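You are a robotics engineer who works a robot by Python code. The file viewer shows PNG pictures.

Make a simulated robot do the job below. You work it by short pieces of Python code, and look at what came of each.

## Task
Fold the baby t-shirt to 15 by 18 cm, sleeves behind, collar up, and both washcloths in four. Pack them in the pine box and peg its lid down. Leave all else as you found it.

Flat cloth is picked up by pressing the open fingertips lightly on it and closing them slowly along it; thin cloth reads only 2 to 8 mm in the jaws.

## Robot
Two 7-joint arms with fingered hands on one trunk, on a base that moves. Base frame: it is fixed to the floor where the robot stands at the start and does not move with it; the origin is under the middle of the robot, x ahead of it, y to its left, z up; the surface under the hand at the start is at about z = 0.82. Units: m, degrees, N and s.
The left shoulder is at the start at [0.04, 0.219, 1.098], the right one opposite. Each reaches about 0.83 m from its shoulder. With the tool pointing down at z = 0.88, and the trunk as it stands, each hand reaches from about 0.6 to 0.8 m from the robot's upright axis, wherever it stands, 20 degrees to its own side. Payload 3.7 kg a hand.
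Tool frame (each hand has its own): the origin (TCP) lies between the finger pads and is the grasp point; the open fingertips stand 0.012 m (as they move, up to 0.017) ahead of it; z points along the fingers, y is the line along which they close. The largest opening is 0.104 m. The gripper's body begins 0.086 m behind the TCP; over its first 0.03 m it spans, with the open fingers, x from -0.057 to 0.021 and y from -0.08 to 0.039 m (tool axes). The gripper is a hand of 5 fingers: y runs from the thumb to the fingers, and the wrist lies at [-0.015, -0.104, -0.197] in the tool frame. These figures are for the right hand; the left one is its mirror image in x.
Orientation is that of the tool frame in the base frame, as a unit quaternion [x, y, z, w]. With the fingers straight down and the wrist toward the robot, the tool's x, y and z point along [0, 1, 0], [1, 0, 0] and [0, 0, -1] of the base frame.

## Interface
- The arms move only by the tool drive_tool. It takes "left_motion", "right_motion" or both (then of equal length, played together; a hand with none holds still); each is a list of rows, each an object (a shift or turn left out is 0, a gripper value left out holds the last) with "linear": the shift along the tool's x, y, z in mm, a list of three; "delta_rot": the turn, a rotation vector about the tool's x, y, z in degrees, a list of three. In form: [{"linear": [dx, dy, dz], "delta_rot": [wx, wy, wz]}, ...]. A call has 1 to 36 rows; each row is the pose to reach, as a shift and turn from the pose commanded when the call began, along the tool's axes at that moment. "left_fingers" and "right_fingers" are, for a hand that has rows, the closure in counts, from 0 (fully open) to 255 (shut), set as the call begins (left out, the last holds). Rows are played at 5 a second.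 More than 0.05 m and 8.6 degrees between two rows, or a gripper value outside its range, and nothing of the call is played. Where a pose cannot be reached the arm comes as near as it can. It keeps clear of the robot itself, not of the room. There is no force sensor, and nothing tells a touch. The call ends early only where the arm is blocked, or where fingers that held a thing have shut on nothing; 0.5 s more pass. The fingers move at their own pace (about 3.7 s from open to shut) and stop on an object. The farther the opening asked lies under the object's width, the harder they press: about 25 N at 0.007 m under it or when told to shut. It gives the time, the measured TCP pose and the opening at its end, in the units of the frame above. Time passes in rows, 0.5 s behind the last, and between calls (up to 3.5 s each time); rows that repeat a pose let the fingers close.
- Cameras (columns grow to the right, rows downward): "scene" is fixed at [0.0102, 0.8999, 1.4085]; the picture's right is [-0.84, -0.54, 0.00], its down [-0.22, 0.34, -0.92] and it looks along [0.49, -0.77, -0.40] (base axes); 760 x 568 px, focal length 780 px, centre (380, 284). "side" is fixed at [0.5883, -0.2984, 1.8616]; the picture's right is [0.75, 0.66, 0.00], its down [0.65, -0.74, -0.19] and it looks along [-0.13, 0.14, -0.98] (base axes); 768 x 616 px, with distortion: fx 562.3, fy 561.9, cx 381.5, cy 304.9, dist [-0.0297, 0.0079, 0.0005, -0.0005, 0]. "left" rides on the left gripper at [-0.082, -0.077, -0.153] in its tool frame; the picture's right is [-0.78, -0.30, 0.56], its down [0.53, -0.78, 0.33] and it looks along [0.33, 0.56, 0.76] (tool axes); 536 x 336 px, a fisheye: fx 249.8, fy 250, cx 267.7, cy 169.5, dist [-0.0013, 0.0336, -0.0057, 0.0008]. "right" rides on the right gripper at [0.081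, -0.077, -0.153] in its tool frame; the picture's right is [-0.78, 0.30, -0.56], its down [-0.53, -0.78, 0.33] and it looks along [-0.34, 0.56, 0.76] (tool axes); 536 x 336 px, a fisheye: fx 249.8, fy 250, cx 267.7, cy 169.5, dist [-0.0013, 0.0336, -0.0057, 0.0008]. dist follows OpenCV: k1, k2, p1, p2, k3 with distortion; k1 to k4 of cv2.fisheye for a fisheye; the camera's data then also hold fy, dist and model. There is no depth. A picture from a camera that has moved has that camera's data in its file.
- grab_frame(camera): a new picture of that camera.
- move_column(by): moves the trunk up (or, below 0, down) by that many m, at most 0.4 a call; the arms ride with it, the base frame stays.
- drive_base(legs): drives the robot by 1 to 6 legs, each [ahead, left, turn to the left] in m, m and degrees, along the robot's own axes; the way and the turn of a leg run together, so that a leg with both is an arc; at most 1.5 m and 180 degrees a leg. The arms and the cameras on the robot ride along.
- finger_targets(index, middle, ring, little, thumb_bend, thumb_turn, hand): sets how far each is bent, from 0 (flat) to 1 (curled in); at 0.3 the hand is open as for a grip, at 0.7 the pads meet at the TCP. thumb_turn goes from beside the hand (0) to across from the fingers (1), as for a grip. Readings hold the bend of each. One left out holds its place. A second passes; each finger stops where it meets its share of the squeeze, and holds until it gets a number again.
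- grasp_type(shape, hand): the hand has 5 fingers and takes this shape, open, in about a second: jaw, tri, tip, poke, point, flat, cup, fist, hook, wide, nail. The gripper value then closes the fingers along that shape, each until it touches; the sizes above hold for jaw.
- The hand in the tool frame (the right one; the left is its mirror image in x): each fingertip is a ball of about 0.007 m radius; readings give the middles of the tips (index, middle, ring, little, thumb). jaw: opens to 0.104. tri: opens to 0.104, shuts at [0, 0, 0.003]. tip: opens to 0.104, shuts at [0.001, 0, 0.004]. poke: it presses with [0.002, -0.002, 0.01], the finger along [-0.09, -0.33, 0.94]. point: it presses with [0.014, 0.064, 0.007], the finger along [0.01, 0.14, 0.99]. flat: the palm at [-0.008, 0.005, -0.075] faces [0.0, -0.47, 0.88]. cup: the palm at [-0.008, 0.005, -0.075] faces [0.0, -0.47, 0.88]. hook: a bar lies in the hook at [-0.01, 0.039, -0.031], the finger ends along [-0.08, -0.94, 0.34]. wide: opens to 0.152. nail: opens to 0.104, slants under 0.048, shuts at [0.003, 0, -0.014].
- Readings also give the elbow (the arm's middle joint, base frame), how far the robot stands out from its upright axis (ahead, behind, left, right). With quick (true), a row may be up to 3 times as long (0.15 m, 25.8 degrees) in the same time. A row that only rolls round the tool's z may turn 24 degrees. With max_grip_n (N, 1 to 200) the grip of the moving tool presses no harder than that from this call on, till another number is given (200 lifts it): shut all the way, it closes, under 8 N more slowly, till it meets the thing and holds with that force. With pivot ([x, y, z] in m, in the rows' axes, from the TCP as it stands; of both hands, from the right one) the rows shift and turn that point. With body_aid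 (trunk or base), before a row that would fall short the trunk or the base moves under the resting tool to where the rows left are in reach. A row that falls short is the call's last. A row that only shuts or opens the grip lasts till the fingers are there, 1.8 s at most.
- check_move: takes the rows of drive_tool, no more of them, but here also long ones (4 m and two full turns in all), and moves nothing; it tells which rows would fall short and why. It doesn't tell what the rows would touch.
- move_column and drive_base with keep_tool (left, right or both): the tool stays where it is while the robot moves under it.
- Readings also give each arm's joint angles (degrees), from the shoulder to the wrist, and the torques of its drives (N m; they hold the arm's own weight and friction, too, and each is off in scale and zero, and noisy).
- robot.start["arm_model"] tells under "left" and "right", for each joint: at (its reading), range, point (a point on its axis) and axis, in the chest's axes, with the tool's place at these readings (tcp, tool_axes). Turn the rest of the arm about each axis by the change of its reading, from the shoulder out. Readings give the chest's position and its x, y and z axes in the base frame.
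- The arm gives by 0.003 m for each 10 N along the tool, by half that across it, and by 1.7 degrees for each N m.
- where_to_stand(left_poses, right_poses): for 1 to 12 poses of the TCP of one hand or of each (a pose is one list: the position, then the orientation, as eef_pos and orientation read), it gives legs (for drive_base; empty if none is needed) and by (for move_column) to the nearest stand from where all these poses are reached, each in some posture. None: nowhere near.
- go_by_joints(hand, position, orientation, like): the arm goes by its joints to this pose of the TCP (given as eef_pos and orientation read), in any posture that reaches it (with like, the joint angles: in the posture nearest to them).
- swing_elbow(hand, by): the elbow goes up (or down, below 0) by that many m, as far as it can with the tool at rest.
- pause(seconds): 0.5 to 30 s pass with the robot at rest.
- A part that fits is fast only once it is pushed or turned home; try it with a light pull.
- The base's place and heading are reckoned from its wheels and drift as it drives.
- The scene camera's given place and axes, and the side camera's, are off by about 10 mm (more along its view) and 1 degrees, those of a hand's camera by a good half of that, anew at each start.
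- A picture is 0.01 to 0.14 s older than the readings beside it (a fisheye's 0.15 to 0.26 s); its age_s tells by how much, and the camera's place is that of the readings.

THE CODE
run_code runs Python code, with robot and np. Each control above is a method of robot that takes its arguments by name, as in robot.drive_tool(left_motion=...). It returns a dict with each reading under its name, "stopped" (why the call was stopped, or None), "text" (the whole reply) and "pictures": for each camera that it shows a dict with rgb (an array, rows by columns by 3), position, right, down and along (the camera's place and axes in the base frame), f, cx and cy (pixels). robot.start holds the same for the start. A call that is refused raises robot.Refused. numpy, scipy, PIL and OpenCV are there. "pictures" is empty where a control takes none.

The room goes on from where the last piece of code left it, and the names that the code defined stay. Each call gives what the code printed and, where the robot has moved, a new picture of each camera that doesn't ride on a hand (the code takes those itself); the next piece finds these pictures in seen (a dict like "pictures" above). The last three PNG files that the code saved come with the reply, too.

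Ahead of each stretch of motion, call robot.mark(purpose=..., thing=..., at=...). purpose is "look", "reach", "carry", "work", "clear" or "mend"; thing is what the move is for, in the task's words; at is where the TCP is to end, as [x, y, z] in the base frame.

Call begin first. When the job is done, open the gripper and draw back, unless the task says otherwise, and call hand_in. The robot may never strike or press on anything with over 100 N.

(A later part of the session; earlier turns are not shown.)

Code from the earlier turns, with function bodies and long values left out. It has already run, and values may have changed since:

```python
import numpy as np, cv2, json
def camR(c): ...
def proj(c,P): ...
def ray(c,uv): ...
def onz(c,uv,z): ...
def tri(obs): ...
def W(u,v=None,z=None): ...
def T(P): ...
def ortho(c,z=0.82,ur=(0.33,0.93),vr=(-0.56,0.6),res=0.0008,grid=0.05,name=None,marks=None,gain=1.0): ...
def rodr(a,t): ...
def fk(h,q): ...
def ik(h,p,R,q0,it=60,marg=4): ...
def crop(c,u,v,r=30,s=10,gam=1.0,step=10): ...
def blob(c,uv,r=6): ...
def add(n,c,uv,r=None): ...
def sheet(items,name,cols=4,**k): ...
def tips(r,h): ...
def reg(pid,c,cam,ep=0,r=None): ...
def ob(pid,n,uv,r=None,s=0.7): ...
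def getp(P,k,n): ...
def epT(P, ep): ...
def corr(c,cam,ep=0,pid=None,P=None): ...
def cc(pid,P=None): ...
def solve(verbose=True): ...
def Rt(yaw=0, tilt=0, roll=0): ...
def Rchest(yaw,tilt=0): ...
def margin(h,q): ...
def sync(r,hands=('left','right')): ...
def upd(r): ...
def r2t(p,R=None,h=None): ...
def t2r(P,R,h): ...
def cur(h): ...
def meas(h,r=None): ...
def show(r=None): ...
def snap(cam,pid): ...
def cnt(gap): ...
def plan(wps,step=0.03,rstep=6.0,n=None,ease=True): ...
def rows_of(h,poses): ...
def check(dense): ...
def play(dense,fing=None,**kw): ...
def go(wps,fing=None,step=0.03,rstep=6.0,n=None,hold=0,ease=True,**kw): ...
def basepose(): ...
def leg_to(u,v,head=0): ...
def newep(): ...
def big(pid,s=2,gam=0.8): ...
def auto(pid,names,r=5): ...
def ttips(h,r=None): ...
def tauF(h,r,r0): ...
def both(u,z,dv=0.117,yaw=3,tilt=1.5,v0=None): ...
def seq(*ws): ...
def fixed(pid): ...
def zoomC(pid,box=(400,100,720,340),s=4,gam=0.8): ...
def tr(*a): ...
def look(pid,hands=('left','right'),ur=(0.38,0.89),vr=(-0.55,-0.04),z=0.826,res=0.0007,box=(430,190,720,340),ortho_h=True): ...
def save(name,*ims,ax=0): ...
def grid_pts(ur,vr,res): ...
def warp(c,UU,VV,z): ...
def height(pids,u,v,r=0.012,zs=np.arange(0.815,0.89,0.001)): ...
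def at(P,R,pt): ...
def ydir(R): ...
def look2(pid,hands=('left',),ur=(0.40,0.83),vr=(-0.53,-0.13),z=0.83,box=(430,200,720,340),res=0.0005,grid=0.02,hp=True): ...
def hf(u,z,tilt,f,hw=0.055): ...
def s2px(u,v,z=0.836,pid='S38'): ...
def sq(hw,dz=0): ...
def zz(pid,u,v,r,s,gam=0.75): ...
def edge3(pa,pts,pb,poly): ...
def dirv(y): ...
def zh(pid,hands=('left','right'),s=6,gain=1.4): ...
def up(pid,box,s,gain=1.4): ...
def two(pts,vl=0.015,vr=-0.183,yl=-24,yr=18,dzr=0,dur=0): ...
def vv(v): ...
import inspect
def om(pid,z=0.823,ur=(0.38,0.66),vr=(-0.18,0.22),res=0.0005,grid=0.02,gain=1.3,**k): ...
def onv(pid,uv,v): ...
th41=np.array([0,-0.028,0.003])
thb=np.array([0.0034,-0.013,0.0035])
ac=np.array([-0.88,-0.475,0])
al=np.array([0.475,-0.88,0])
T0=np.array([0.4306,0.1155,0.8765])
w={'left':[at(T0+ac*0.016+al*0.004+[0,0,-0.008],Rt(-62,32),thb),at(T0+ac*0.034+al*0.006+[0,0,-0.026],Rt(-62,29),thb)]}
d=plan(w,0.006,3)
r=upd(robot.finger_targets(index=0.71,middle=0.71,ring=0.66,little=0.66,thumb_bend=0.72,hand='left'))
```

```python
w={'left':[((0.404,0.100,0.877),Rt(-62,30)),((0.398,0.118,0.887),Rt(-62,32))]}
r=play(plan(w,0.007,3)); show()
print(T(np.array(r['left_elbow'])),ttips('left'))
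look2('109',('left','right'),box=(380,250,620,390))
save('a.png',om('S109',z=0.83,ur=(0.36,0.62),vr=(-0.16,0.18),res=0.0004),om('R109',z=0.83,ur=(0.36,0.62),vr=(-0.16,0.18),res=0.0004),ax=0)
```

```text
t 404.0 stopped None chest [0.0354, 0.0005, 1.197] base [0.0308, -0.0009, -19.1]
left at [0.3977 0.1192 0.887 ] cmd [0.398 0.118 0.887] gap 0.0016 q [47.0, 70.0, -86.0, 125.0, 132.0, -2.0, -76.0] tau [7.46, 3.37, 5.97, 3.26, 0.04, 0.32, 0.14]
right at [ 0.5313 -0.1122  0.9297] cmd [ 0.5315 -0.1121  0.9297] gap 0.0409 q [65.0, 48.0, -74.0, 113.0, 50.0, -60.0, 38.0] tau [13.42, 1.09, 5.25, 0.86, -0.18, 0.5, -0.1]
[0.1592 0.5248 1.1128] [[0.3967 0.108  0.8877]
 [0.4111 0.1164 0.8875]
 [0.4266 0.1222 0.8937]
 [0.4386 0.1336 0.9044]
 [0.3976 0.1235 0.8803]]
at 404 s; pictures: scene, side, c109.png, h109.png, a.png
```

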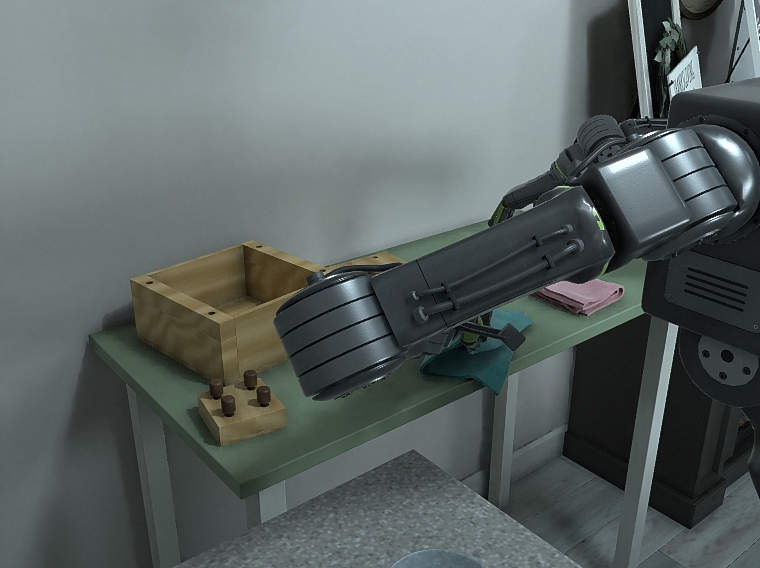

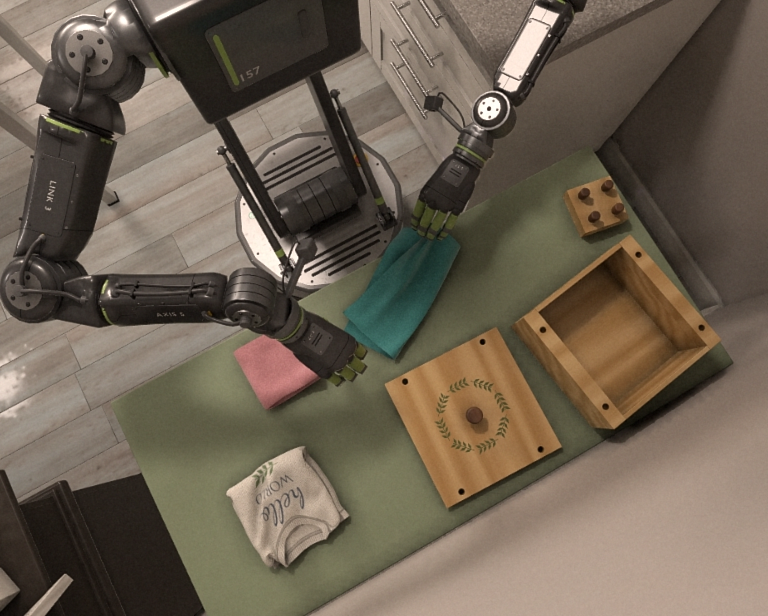

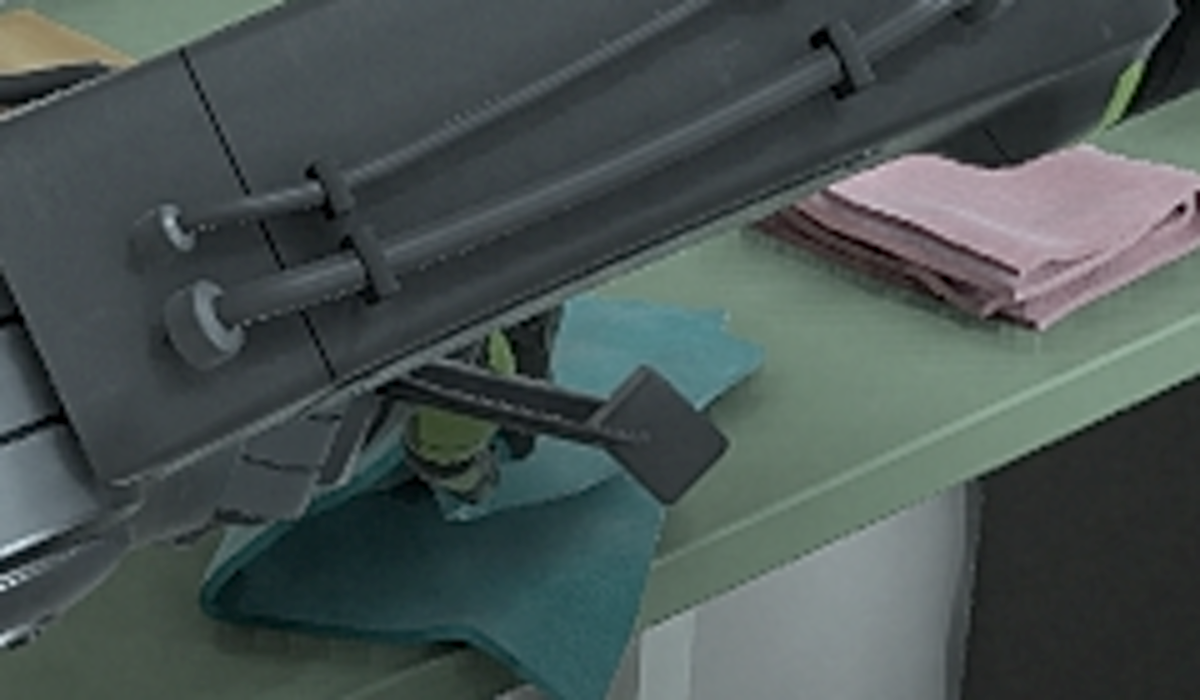

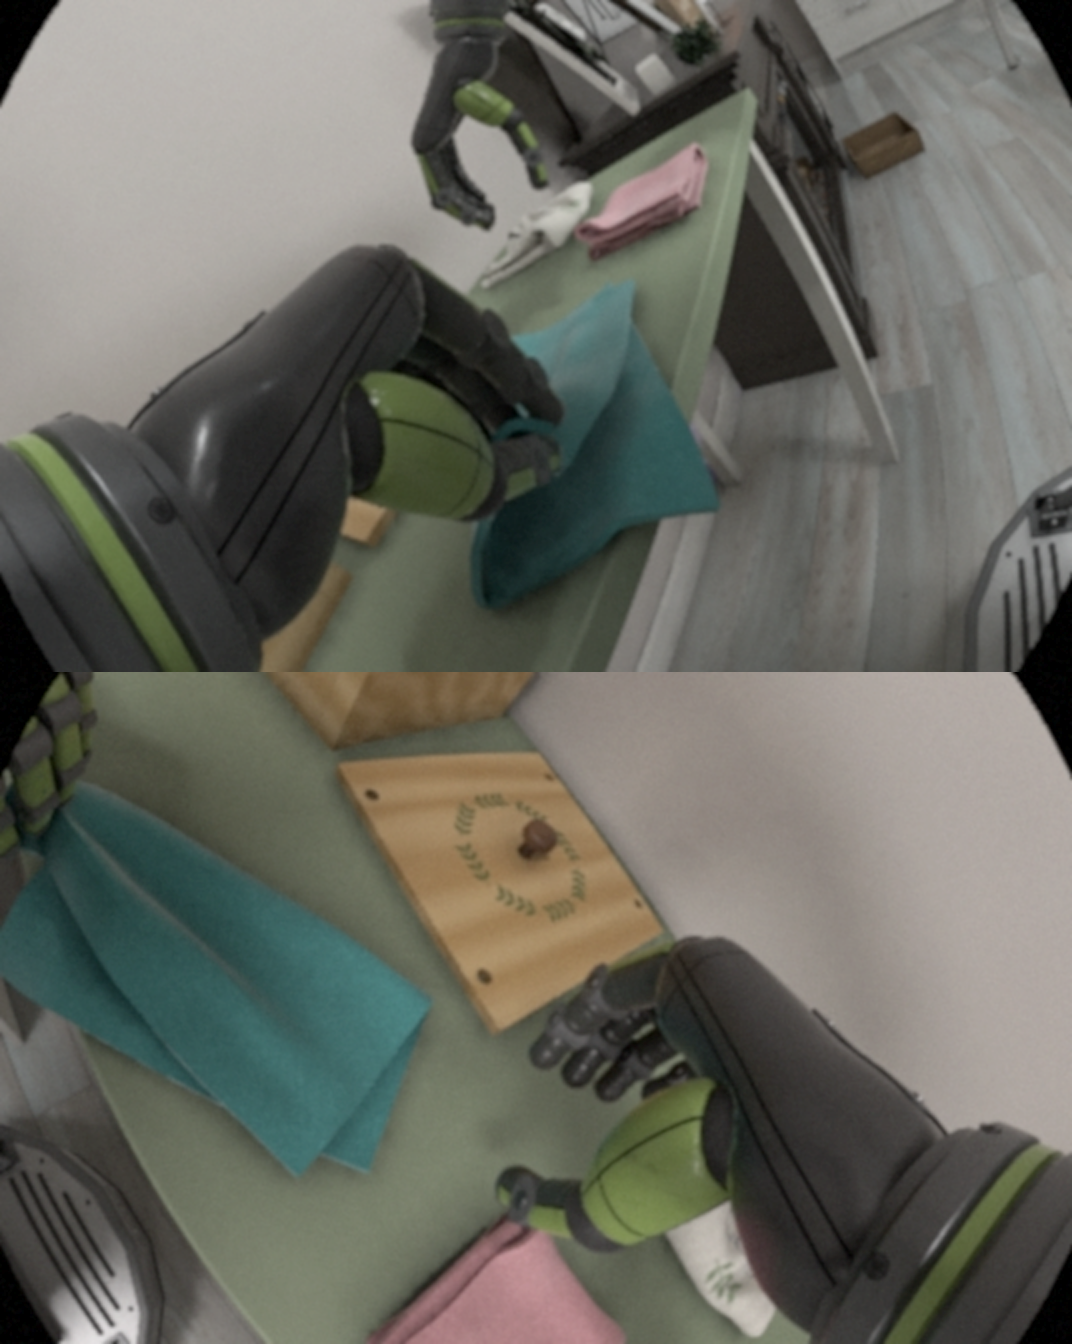

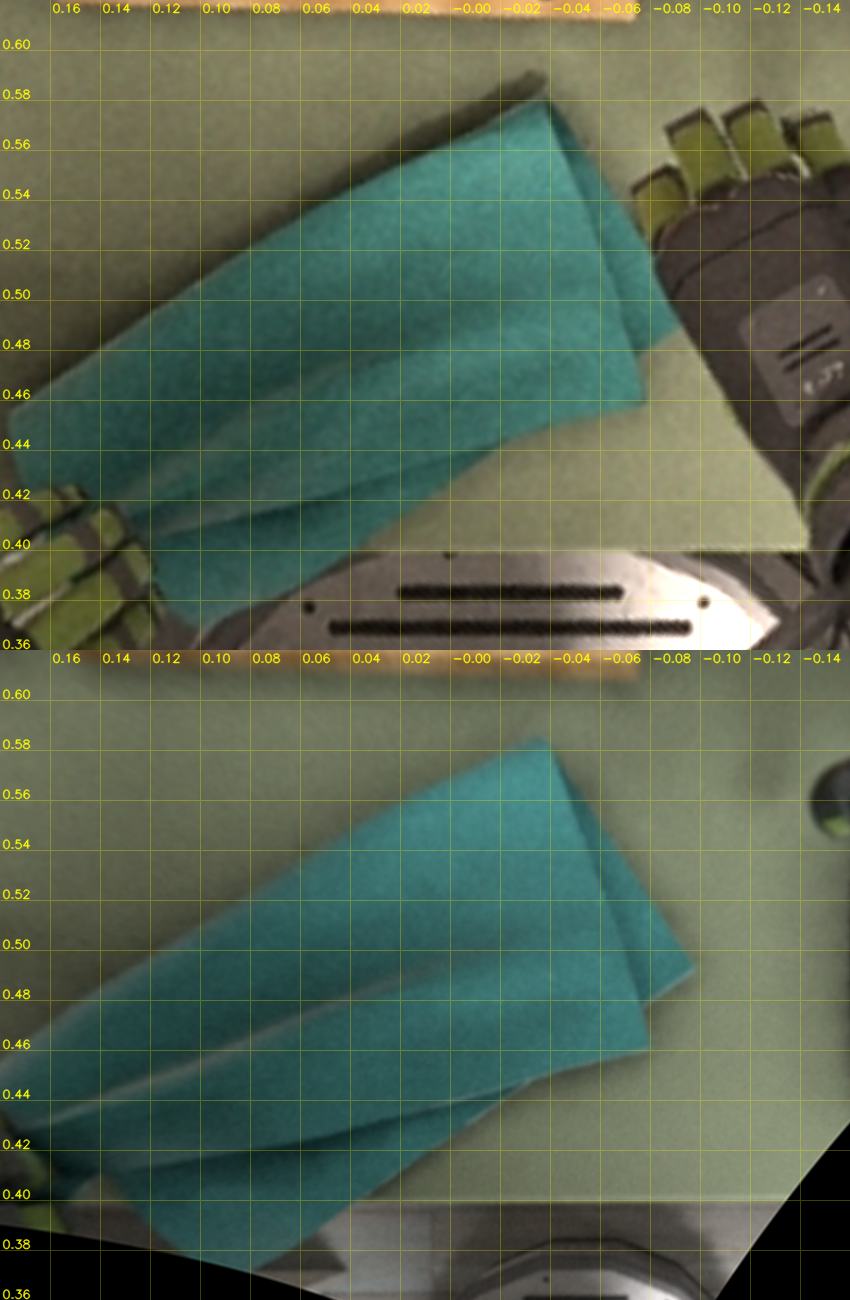

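```python
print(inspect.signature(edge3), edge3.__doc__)
save('a.png',up('L109',(240,125,380,275),7,1.8))
save('b.png',up('C109',(440,295,550,395),9,1.6))
save('c.png',up('S109',(335,220,470,365),7,1.5))
```

```text
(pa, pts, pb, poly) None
at 404 s; pictures: a.png, b.png, c.png
```

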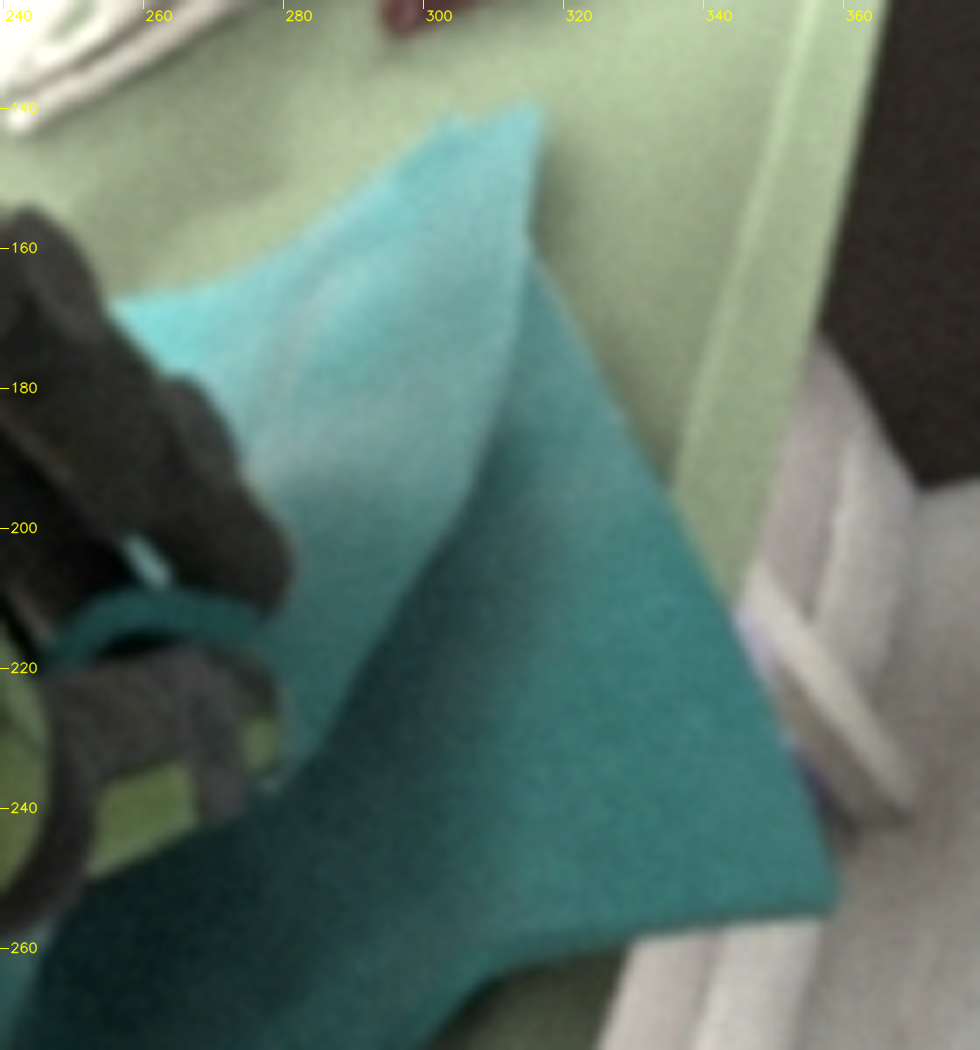

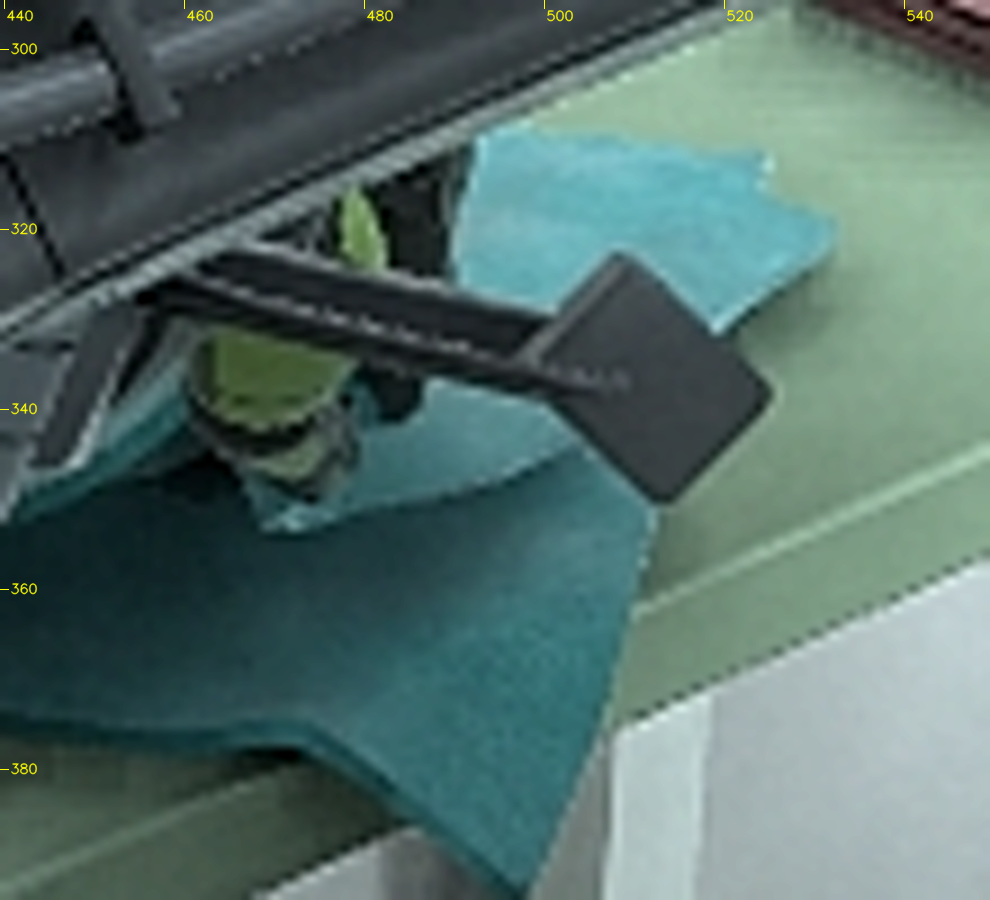

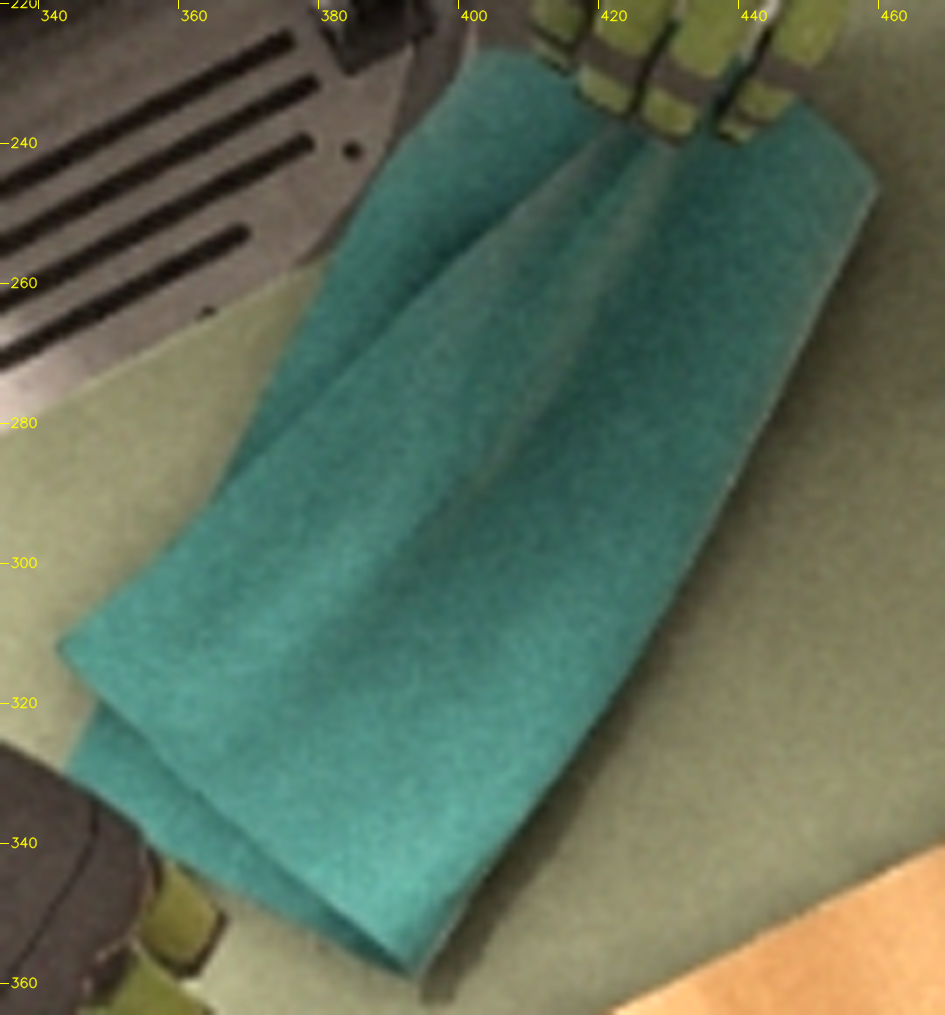

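```python
pts=[(343,312),(352,303.5),(366,289),(378,276.5),(392,261.5),(406,249),(419,239)]
res=edge3('S109',pts,'L109',[(317,140),(315,158),(313,175),(307,196),(296,212),(285,232),(277,238)])
print(res)
tr(('S109',(343,312)),('L109',(317,140)),('C109',(532.5,319.5)),('R109',(150,251)))
tr(('L109',(304.5,141)),('C109',(525,311.5)),('R109',(185,248)))
tr(('S109',(393.5,359)),('R109',(215,164)))
```

```text
[[ 0.4603 -0.0773  0.833 ]
 [ 0.4541 -0.0551  0.8325]
 [ 0.4427 -0.0193  0.834 ]
 [ 0.4328  0.0116  0.8355]
 [ 0.4213  0.0478  0.841 ]
 [ 0.4149  0.0809  0.85  ]
 [ 0.411   0.1105  0.8555]]
[ 0.4612 -0.0785  0.8315] [[-0.3, 0.9], [0.5, 0.4], [-0.2, -0.9], [-2.0, -0.4]]
[ 0.4952 -0.0975  0.8283] [[1.0, 0.4], [-0.6, -1.1], [-0.2, 0.2]]
[ 0.5815 -0.0375  0.8335] [[-0.1, 0.1], [-0.1, -0.1]]
at 404 s; pictures: none, as the robot has not moved
```

```python
RF=Rt(42,33); df=np.array([np.cos(np.radians(42)),np.sin(np.radians(42)),0])
Tr=np.array([0.425,-0.085,0.850])
w={'left':[((0.42,0.122,0.915),Rt(-62,30)),((0.46,0.122,0.938),Rt(-63,27)),((0.50,0.118,0.942),Rt(-65,25))],
   'right':[((0.49,-0.115,0.925),Rt(34,13)),((0.455,-0.095,0.90),Rt(39,25)),at(Tr,RF,th41)]}
d=plan(w,0.014,5)
c=check(d); print(c[:300],len(d['left']))
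if c.startswith('every'):
    robot.mark(purpose='mend',thing='teal washcloth',at=W(0.50,0.118,0.942).tolist())
    r=play(d); show()
    print(T(np.array(r['right_elbow'])),ttips('right'))
    look2('110',('left','right'),box=(380,250,620,390))
    save('a.png',up('S110',(325,220,490,375),6,1.5))
```

```text
every row is in reach
left fingertips at the last pose, as now bent (base frame): [[0.503, -0.058, 0.944], [0.519, -0.057, 0.944], [0.536, -0.058, 0.949], [0.551, -0.053, 0.961], [0.509, -0.044, 0.938]]
right fingertips at the last pose, as now bent (base frame): [[0.411, -0.192, 0.877], [0.418, -0. 12
t 407.7 stopped None chest [0.0352, 0.0003, 1.197] base [0.0308, -0.0009, -19.1]
left at [0.5002 0.1188 0.9428] cmd [0.5   0.118 0.942] gap 0.0016 q [88.0, 59.0, -110.0, 110.0, 135.0, -13.0, -59.0] tau [10.91, -0.73, 7.82, 0.73, 0.14, 0.53, 0.16]
right at [ 0.441  -0.0698  0.8675] cmd [ 0.4412 -0.0704  0.8678] gap 0.0409 q [22.0, 56.0, -61.0, 125.0, -8.0, -24.0, 57.0] tau [7.81, 4.12, 3.39, 3.66, -0.15, 0.48, -0.09]
[ 0.1574 -0.4576  1.0209] [[ 0.4552 -0.0483  0.8787]
 [ 0.4665 -0.0605  0.8784]
 [ 0.4756 -0.0746  0.8823]
 [ 0.4816 -0.0889  0.8938]
 [ 0.4243 -0.0851  0.8498]]
at 408 s; pictures: scene, side, c110.png, h110.png, a.png
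```

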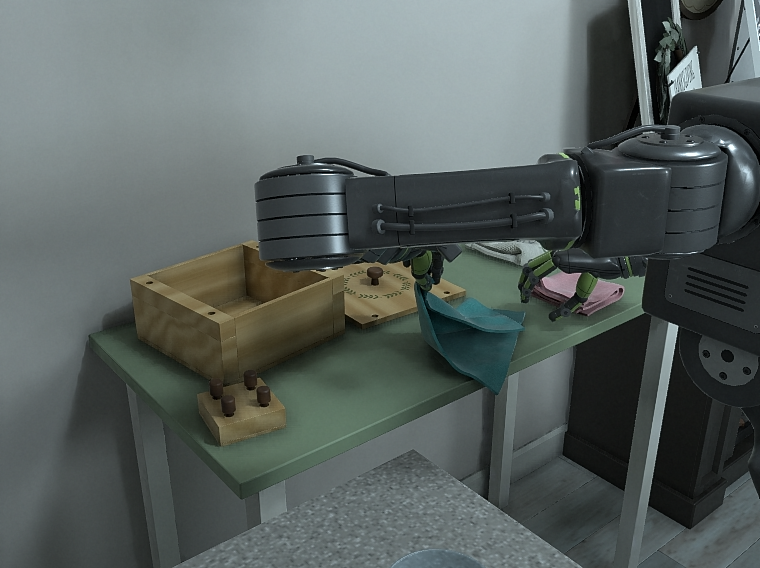

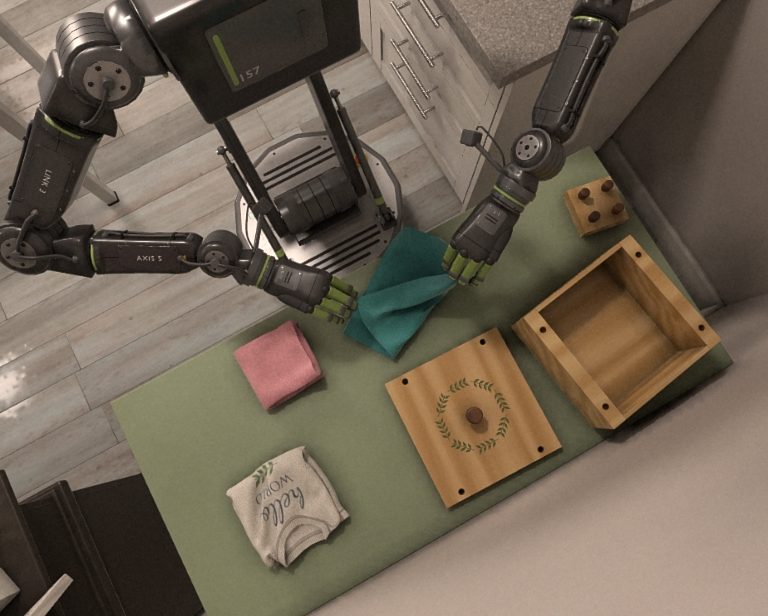

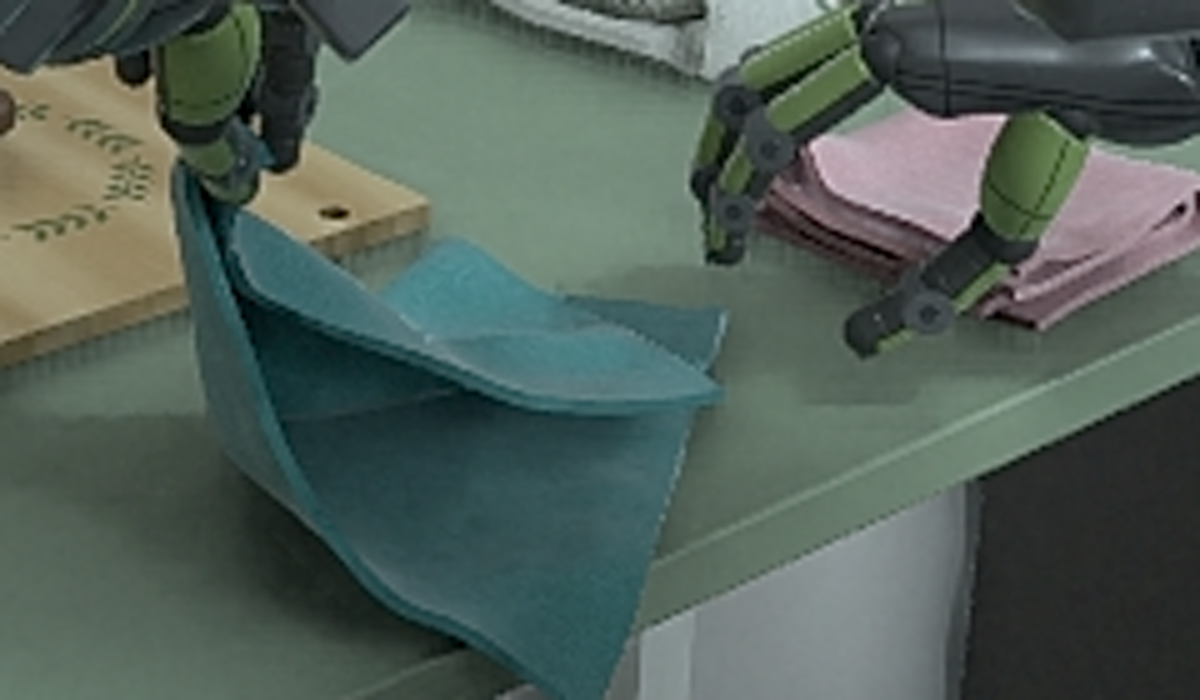

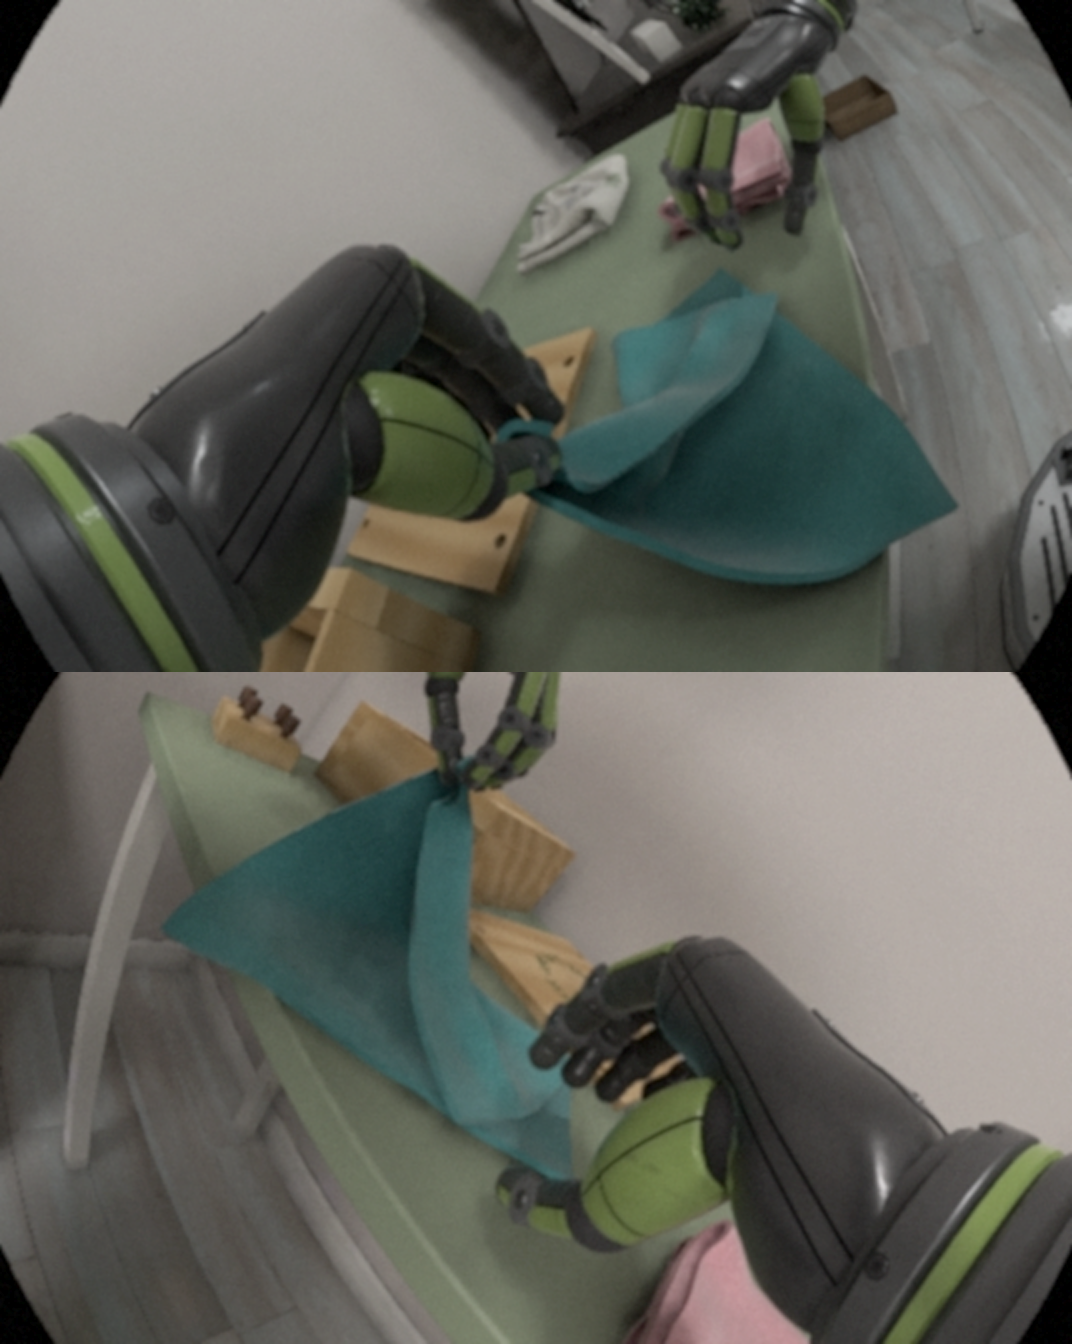

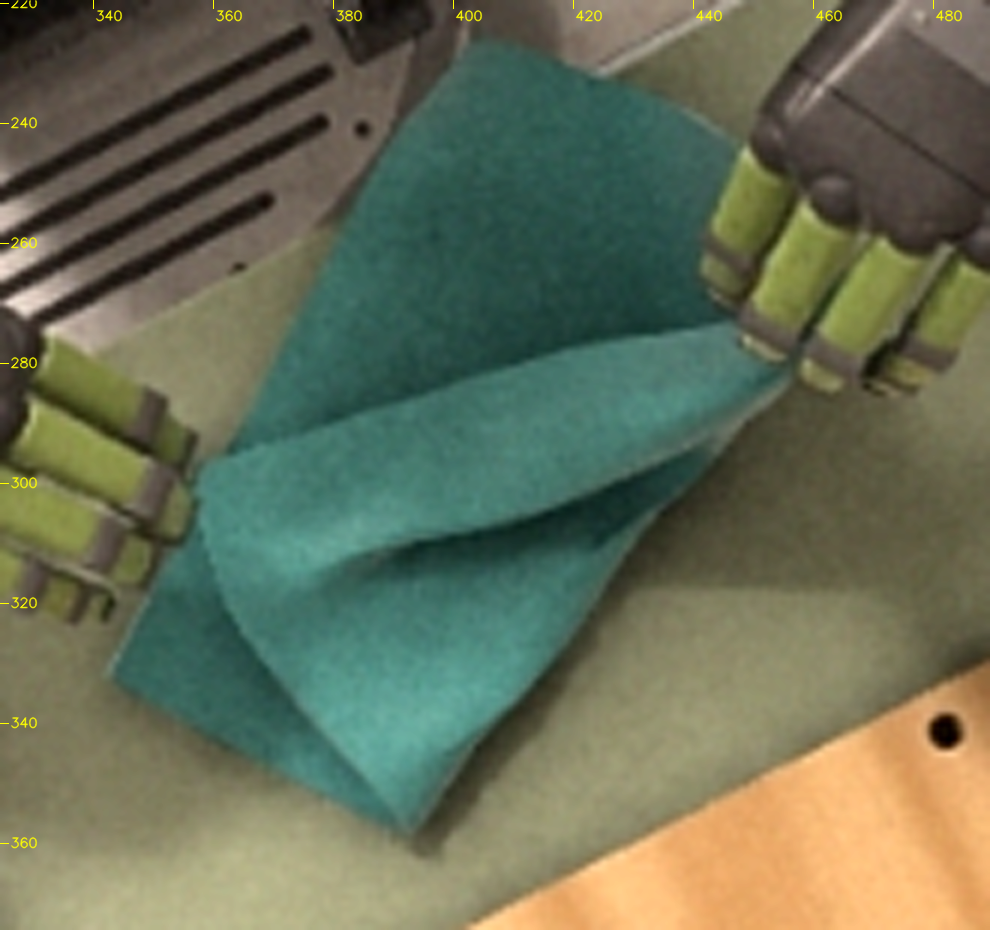

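```python
tr(('S110',(357,297)),('L110',(389,148)),('C110',(524.3,329)),('R110',(229,228)))
print(edge3('S110',[(363,295),(372,292.5),(385,288),(400,283),(420,277)],'C110',[(524.3,329.5),(515,331),(500,332),(486,331),(476,328),(455,320),(438,313)]))
print('side edge'); print(edge3('S110',[(358,308),(362,320),(370,332)],'C110',[(524,328),(516,322),(506,316),(498,314),(490,308),(478,302)]))
save('a.png',up('C110',(470,295,570,350),11,1.5))
save('b.png',up('R110',(190,170,310,280),8,1.5))
```

```text
[ 0.4476 -0.0444  0.8293] [[-1.5, 1.1], [1.6, 1.9], [0.2, -0.6], [0.3, -3.4]]
[[ 0.4492 -0.0293  0.8295]
 [ 0.4535 -0.0125  0.8315]
 [ 0.4587  0.0124  0.837 ]
 [ 0.4656  0.0401  0.847 ]
 [ 0.477   0.0748  0.8665]]
side edge
[[ 0.4664 -0.0492  0.8295]
 [ 0.4899 -0.0534  0.8295]
 [ 0.5168 -0.0511  0.8295]]
at 408 s; pictures: a.png, b.png
```

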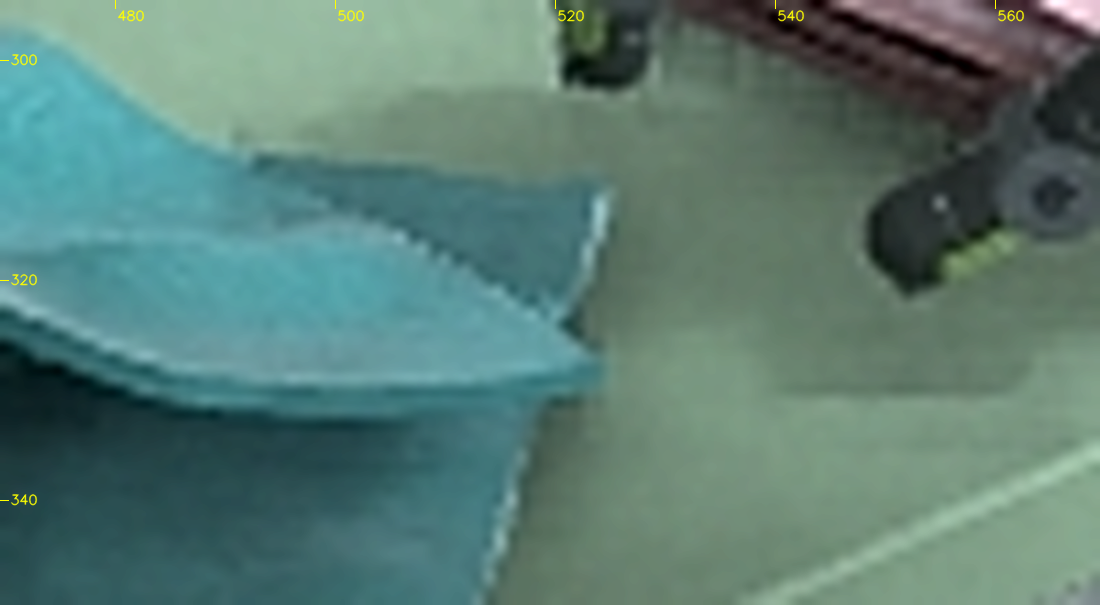

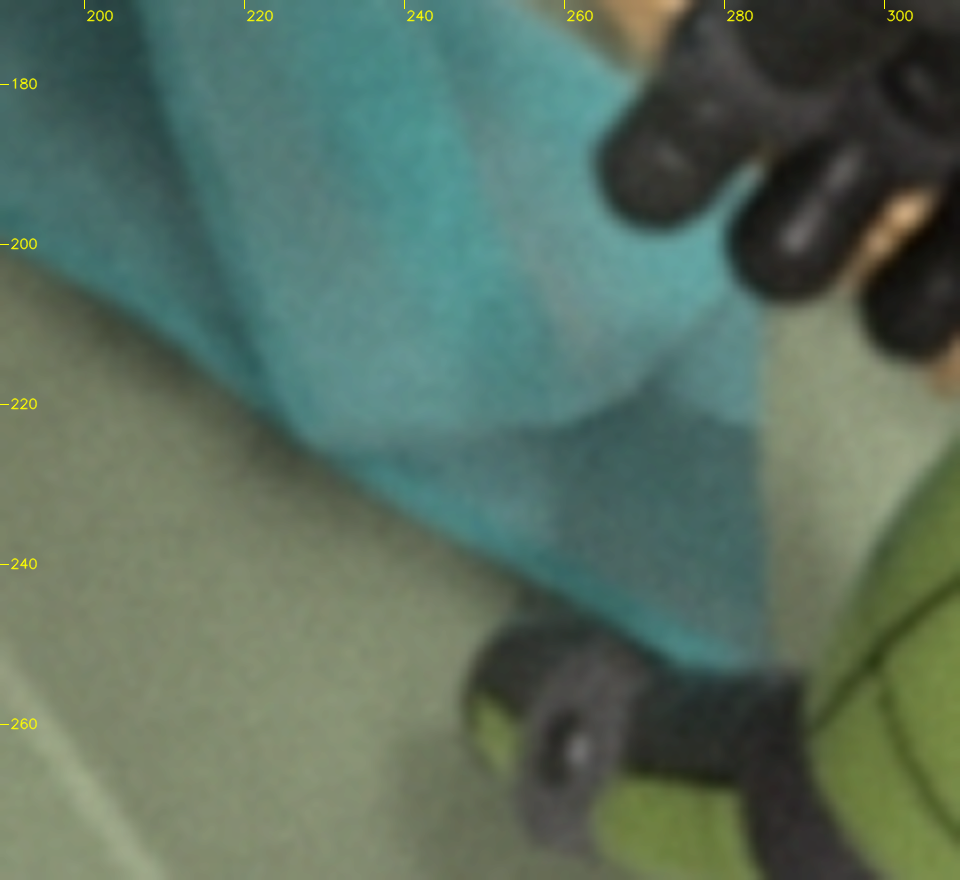

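```python
RG=Rt(14,36)
w={'right':[at((0.425,-0.02,0.845),Rt(26,35),th41),at((0.438,0.030,0.8345),RG,th41),at((0.462,0.038,0.8335),RG,th41),at((0.483,0.038,0.8335),RG,th41)]}
d=plan(w,0.012,4)
c=check(d); print(c[:300],len(d['right']))
if c.startswith('every'):
    robot.mark(purpose='mend',thing='teal washcloth',at=W(*w['right'][-1][0]).tolist())
    r=play(d); show()
    print(T(np.array(r['right_elbow'])),ttips('right'))
    look2('111',('left','right'),box=(380,250,620,390))
```

```text
every row is in reach
right fingertips at the last pose, as now bent (base frame): [[0.511, -0.115, 0.863], [0.509, -0.132, 0.863], [0.506, -0.148, 0.866], [0.499, -0.163, 0.877], [0.465, -0.118, 0.832]] 16
t 411.2 stopped None chest [0.0358, 0.0013, 1.1981] base [0.0308, -0.0009, -19.1]
left at [0.5003 0.1197 0.9429] cmd [0.5   0.118 0.942] gap 0.0016 q [88.0, 59.0, -110.0, 110.0, 135.0, -13.0, -59.0] tau [11.03, -0.38, 7.71, 0.99, 0.15, 0.5, 0.17]
right at [0.5018 0.0447 0.8527] cmd [0.5033 0.0431 0.8524] gap 0.0403 q [15.0, 14.0, -58.0, 108.0, -38.0, -56.0, 60.0] tau [8.39, -2.74, 1.54, 4.43, -0.51, 0.5, -0.07]
[ 0.1656 -0.2689  0.9009] [[0.5237 0.057  0.8653]
 [0.5281 0.041  0.8651]
 [0.5294 0.0242 0.8688]
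 [0.5274 0.0086 0.88  ]
 [0.4823 0.04   0.8348]]
at 411 s; pictures: scene, side, c111.png, h111.png
```

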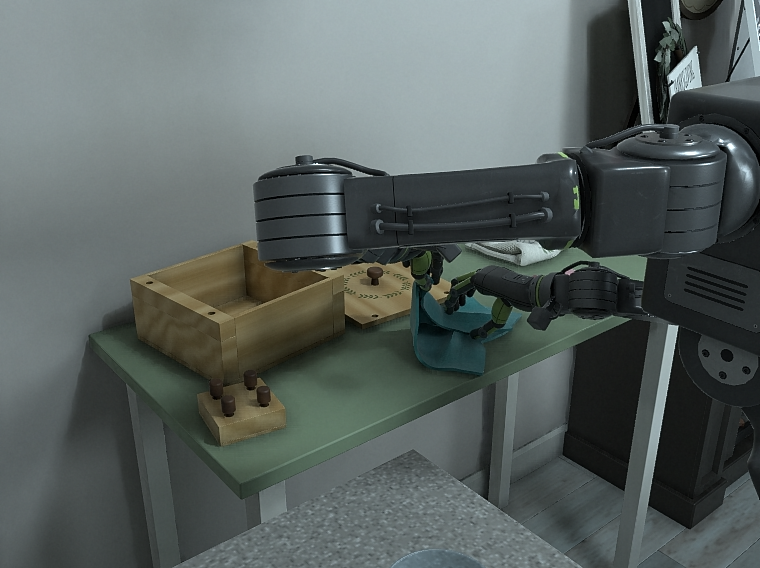

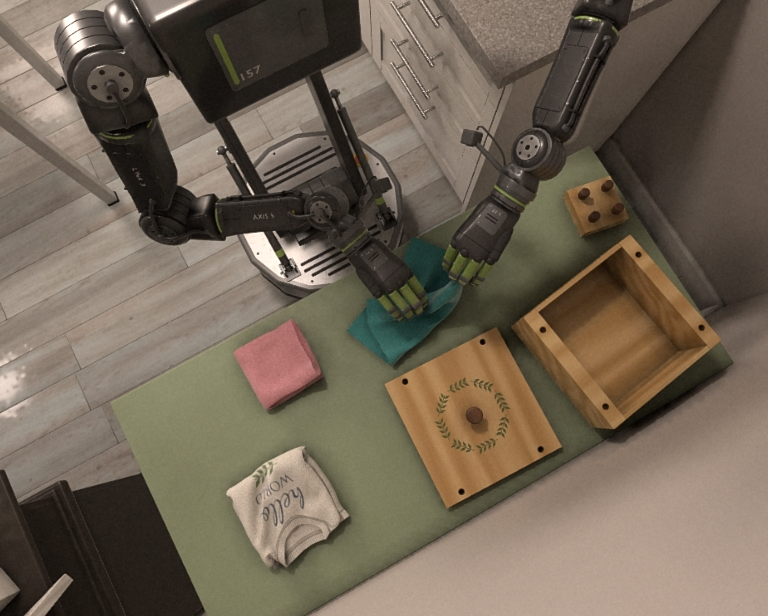

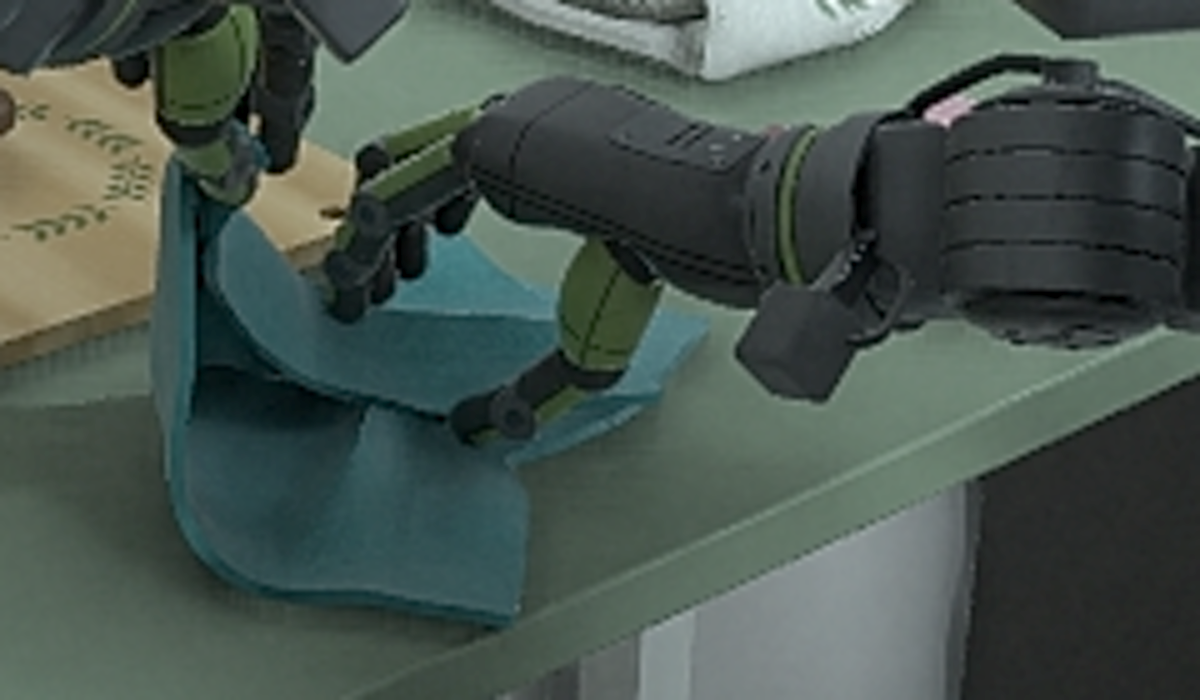

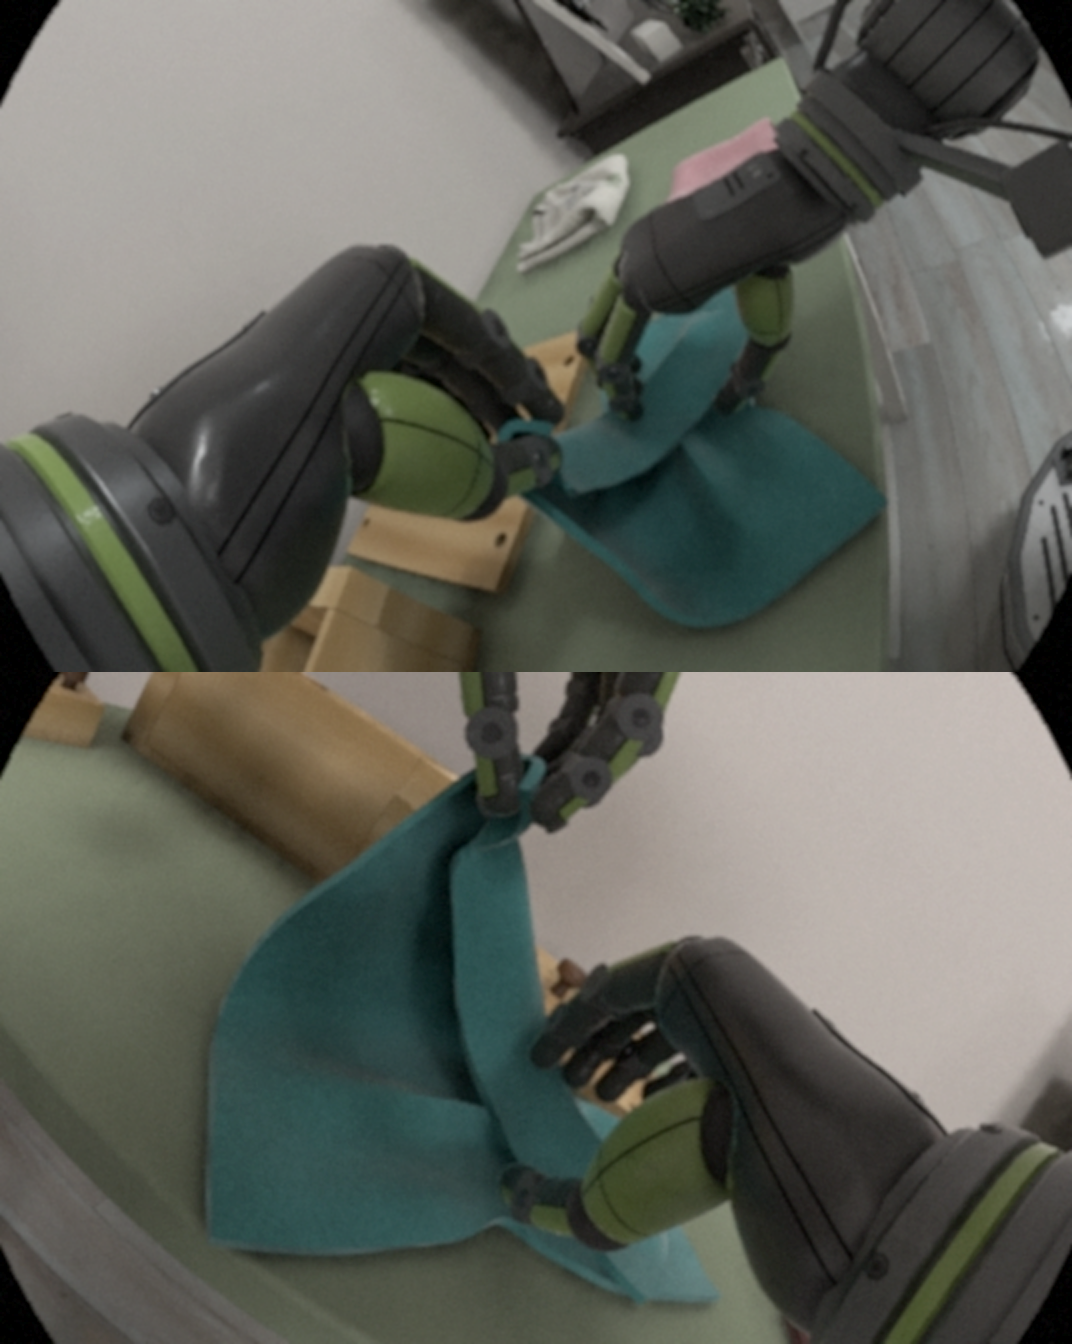

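```python
robot.mark(purpose='mend',thing='teal washcloth',at=W(0.53,0.10,1.07).tolist())
w={'left':[((0.503,0.118,0.95),Rt(-65,25)),((0.515,0.112,1.0),Rt(-62,22)),((0.53,0.10,1.07),Rt(-58,20))],
   'right':[((0.475,0.025,0.875),Rt(14,33)),((0.455,-0.05,0.91),Rt(20,20)),((0.48,-0.12,0.92),Rt(25,8))]}
d=plan(w,0.016,5)
c=check(d); print(c[:100],len(d['left']))
if c.startswith('every'):
    r=play(d); show()
    print(T(np.array(r['right_elbow'])),T(np.array(r['left_elbow'])))
    look2('112',('left','right'),box=(360,200,600,400))
    save('a.png',up('S112',(325,210,510,385),6,1.5))
```

```text
every row is in reach
left fingertips at the last pose, as now bent (base frame): [[0.526, -0.084, 1 16
t 414.9 stopped None chest [0.0359, 0.0001, 1.1984] base [0.0308, -0.0009, -19.1]
left at [0.5297 0.1014 1.0711] cmd [0.53 0.1  1.07] gap 0.0016 q [125.0, 48.0, -130.0, 111.0, 128.0, -14.0, -23.0] tau [12.12, -4.79, 7.59, -2.19, 0.13, 1.02, 0.12]
right at [ 0.4796 -0.1192  0.9203] cmd [ 0.48 -0.12  0.92] gap 0.0407 q [31.0, 43.0, -41.0, 127.0, 33.0, -74.0, 33.0] tau [9.81, 4.09, 3.93, 2.91, -0.25, 0.66, 0.02]
[ 0.2118 -0.413   0.9999] [0.2567 0.4598 1.315 ]
at 415 s; pictures: scene, side, c112.png, h112.png, a.png
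```

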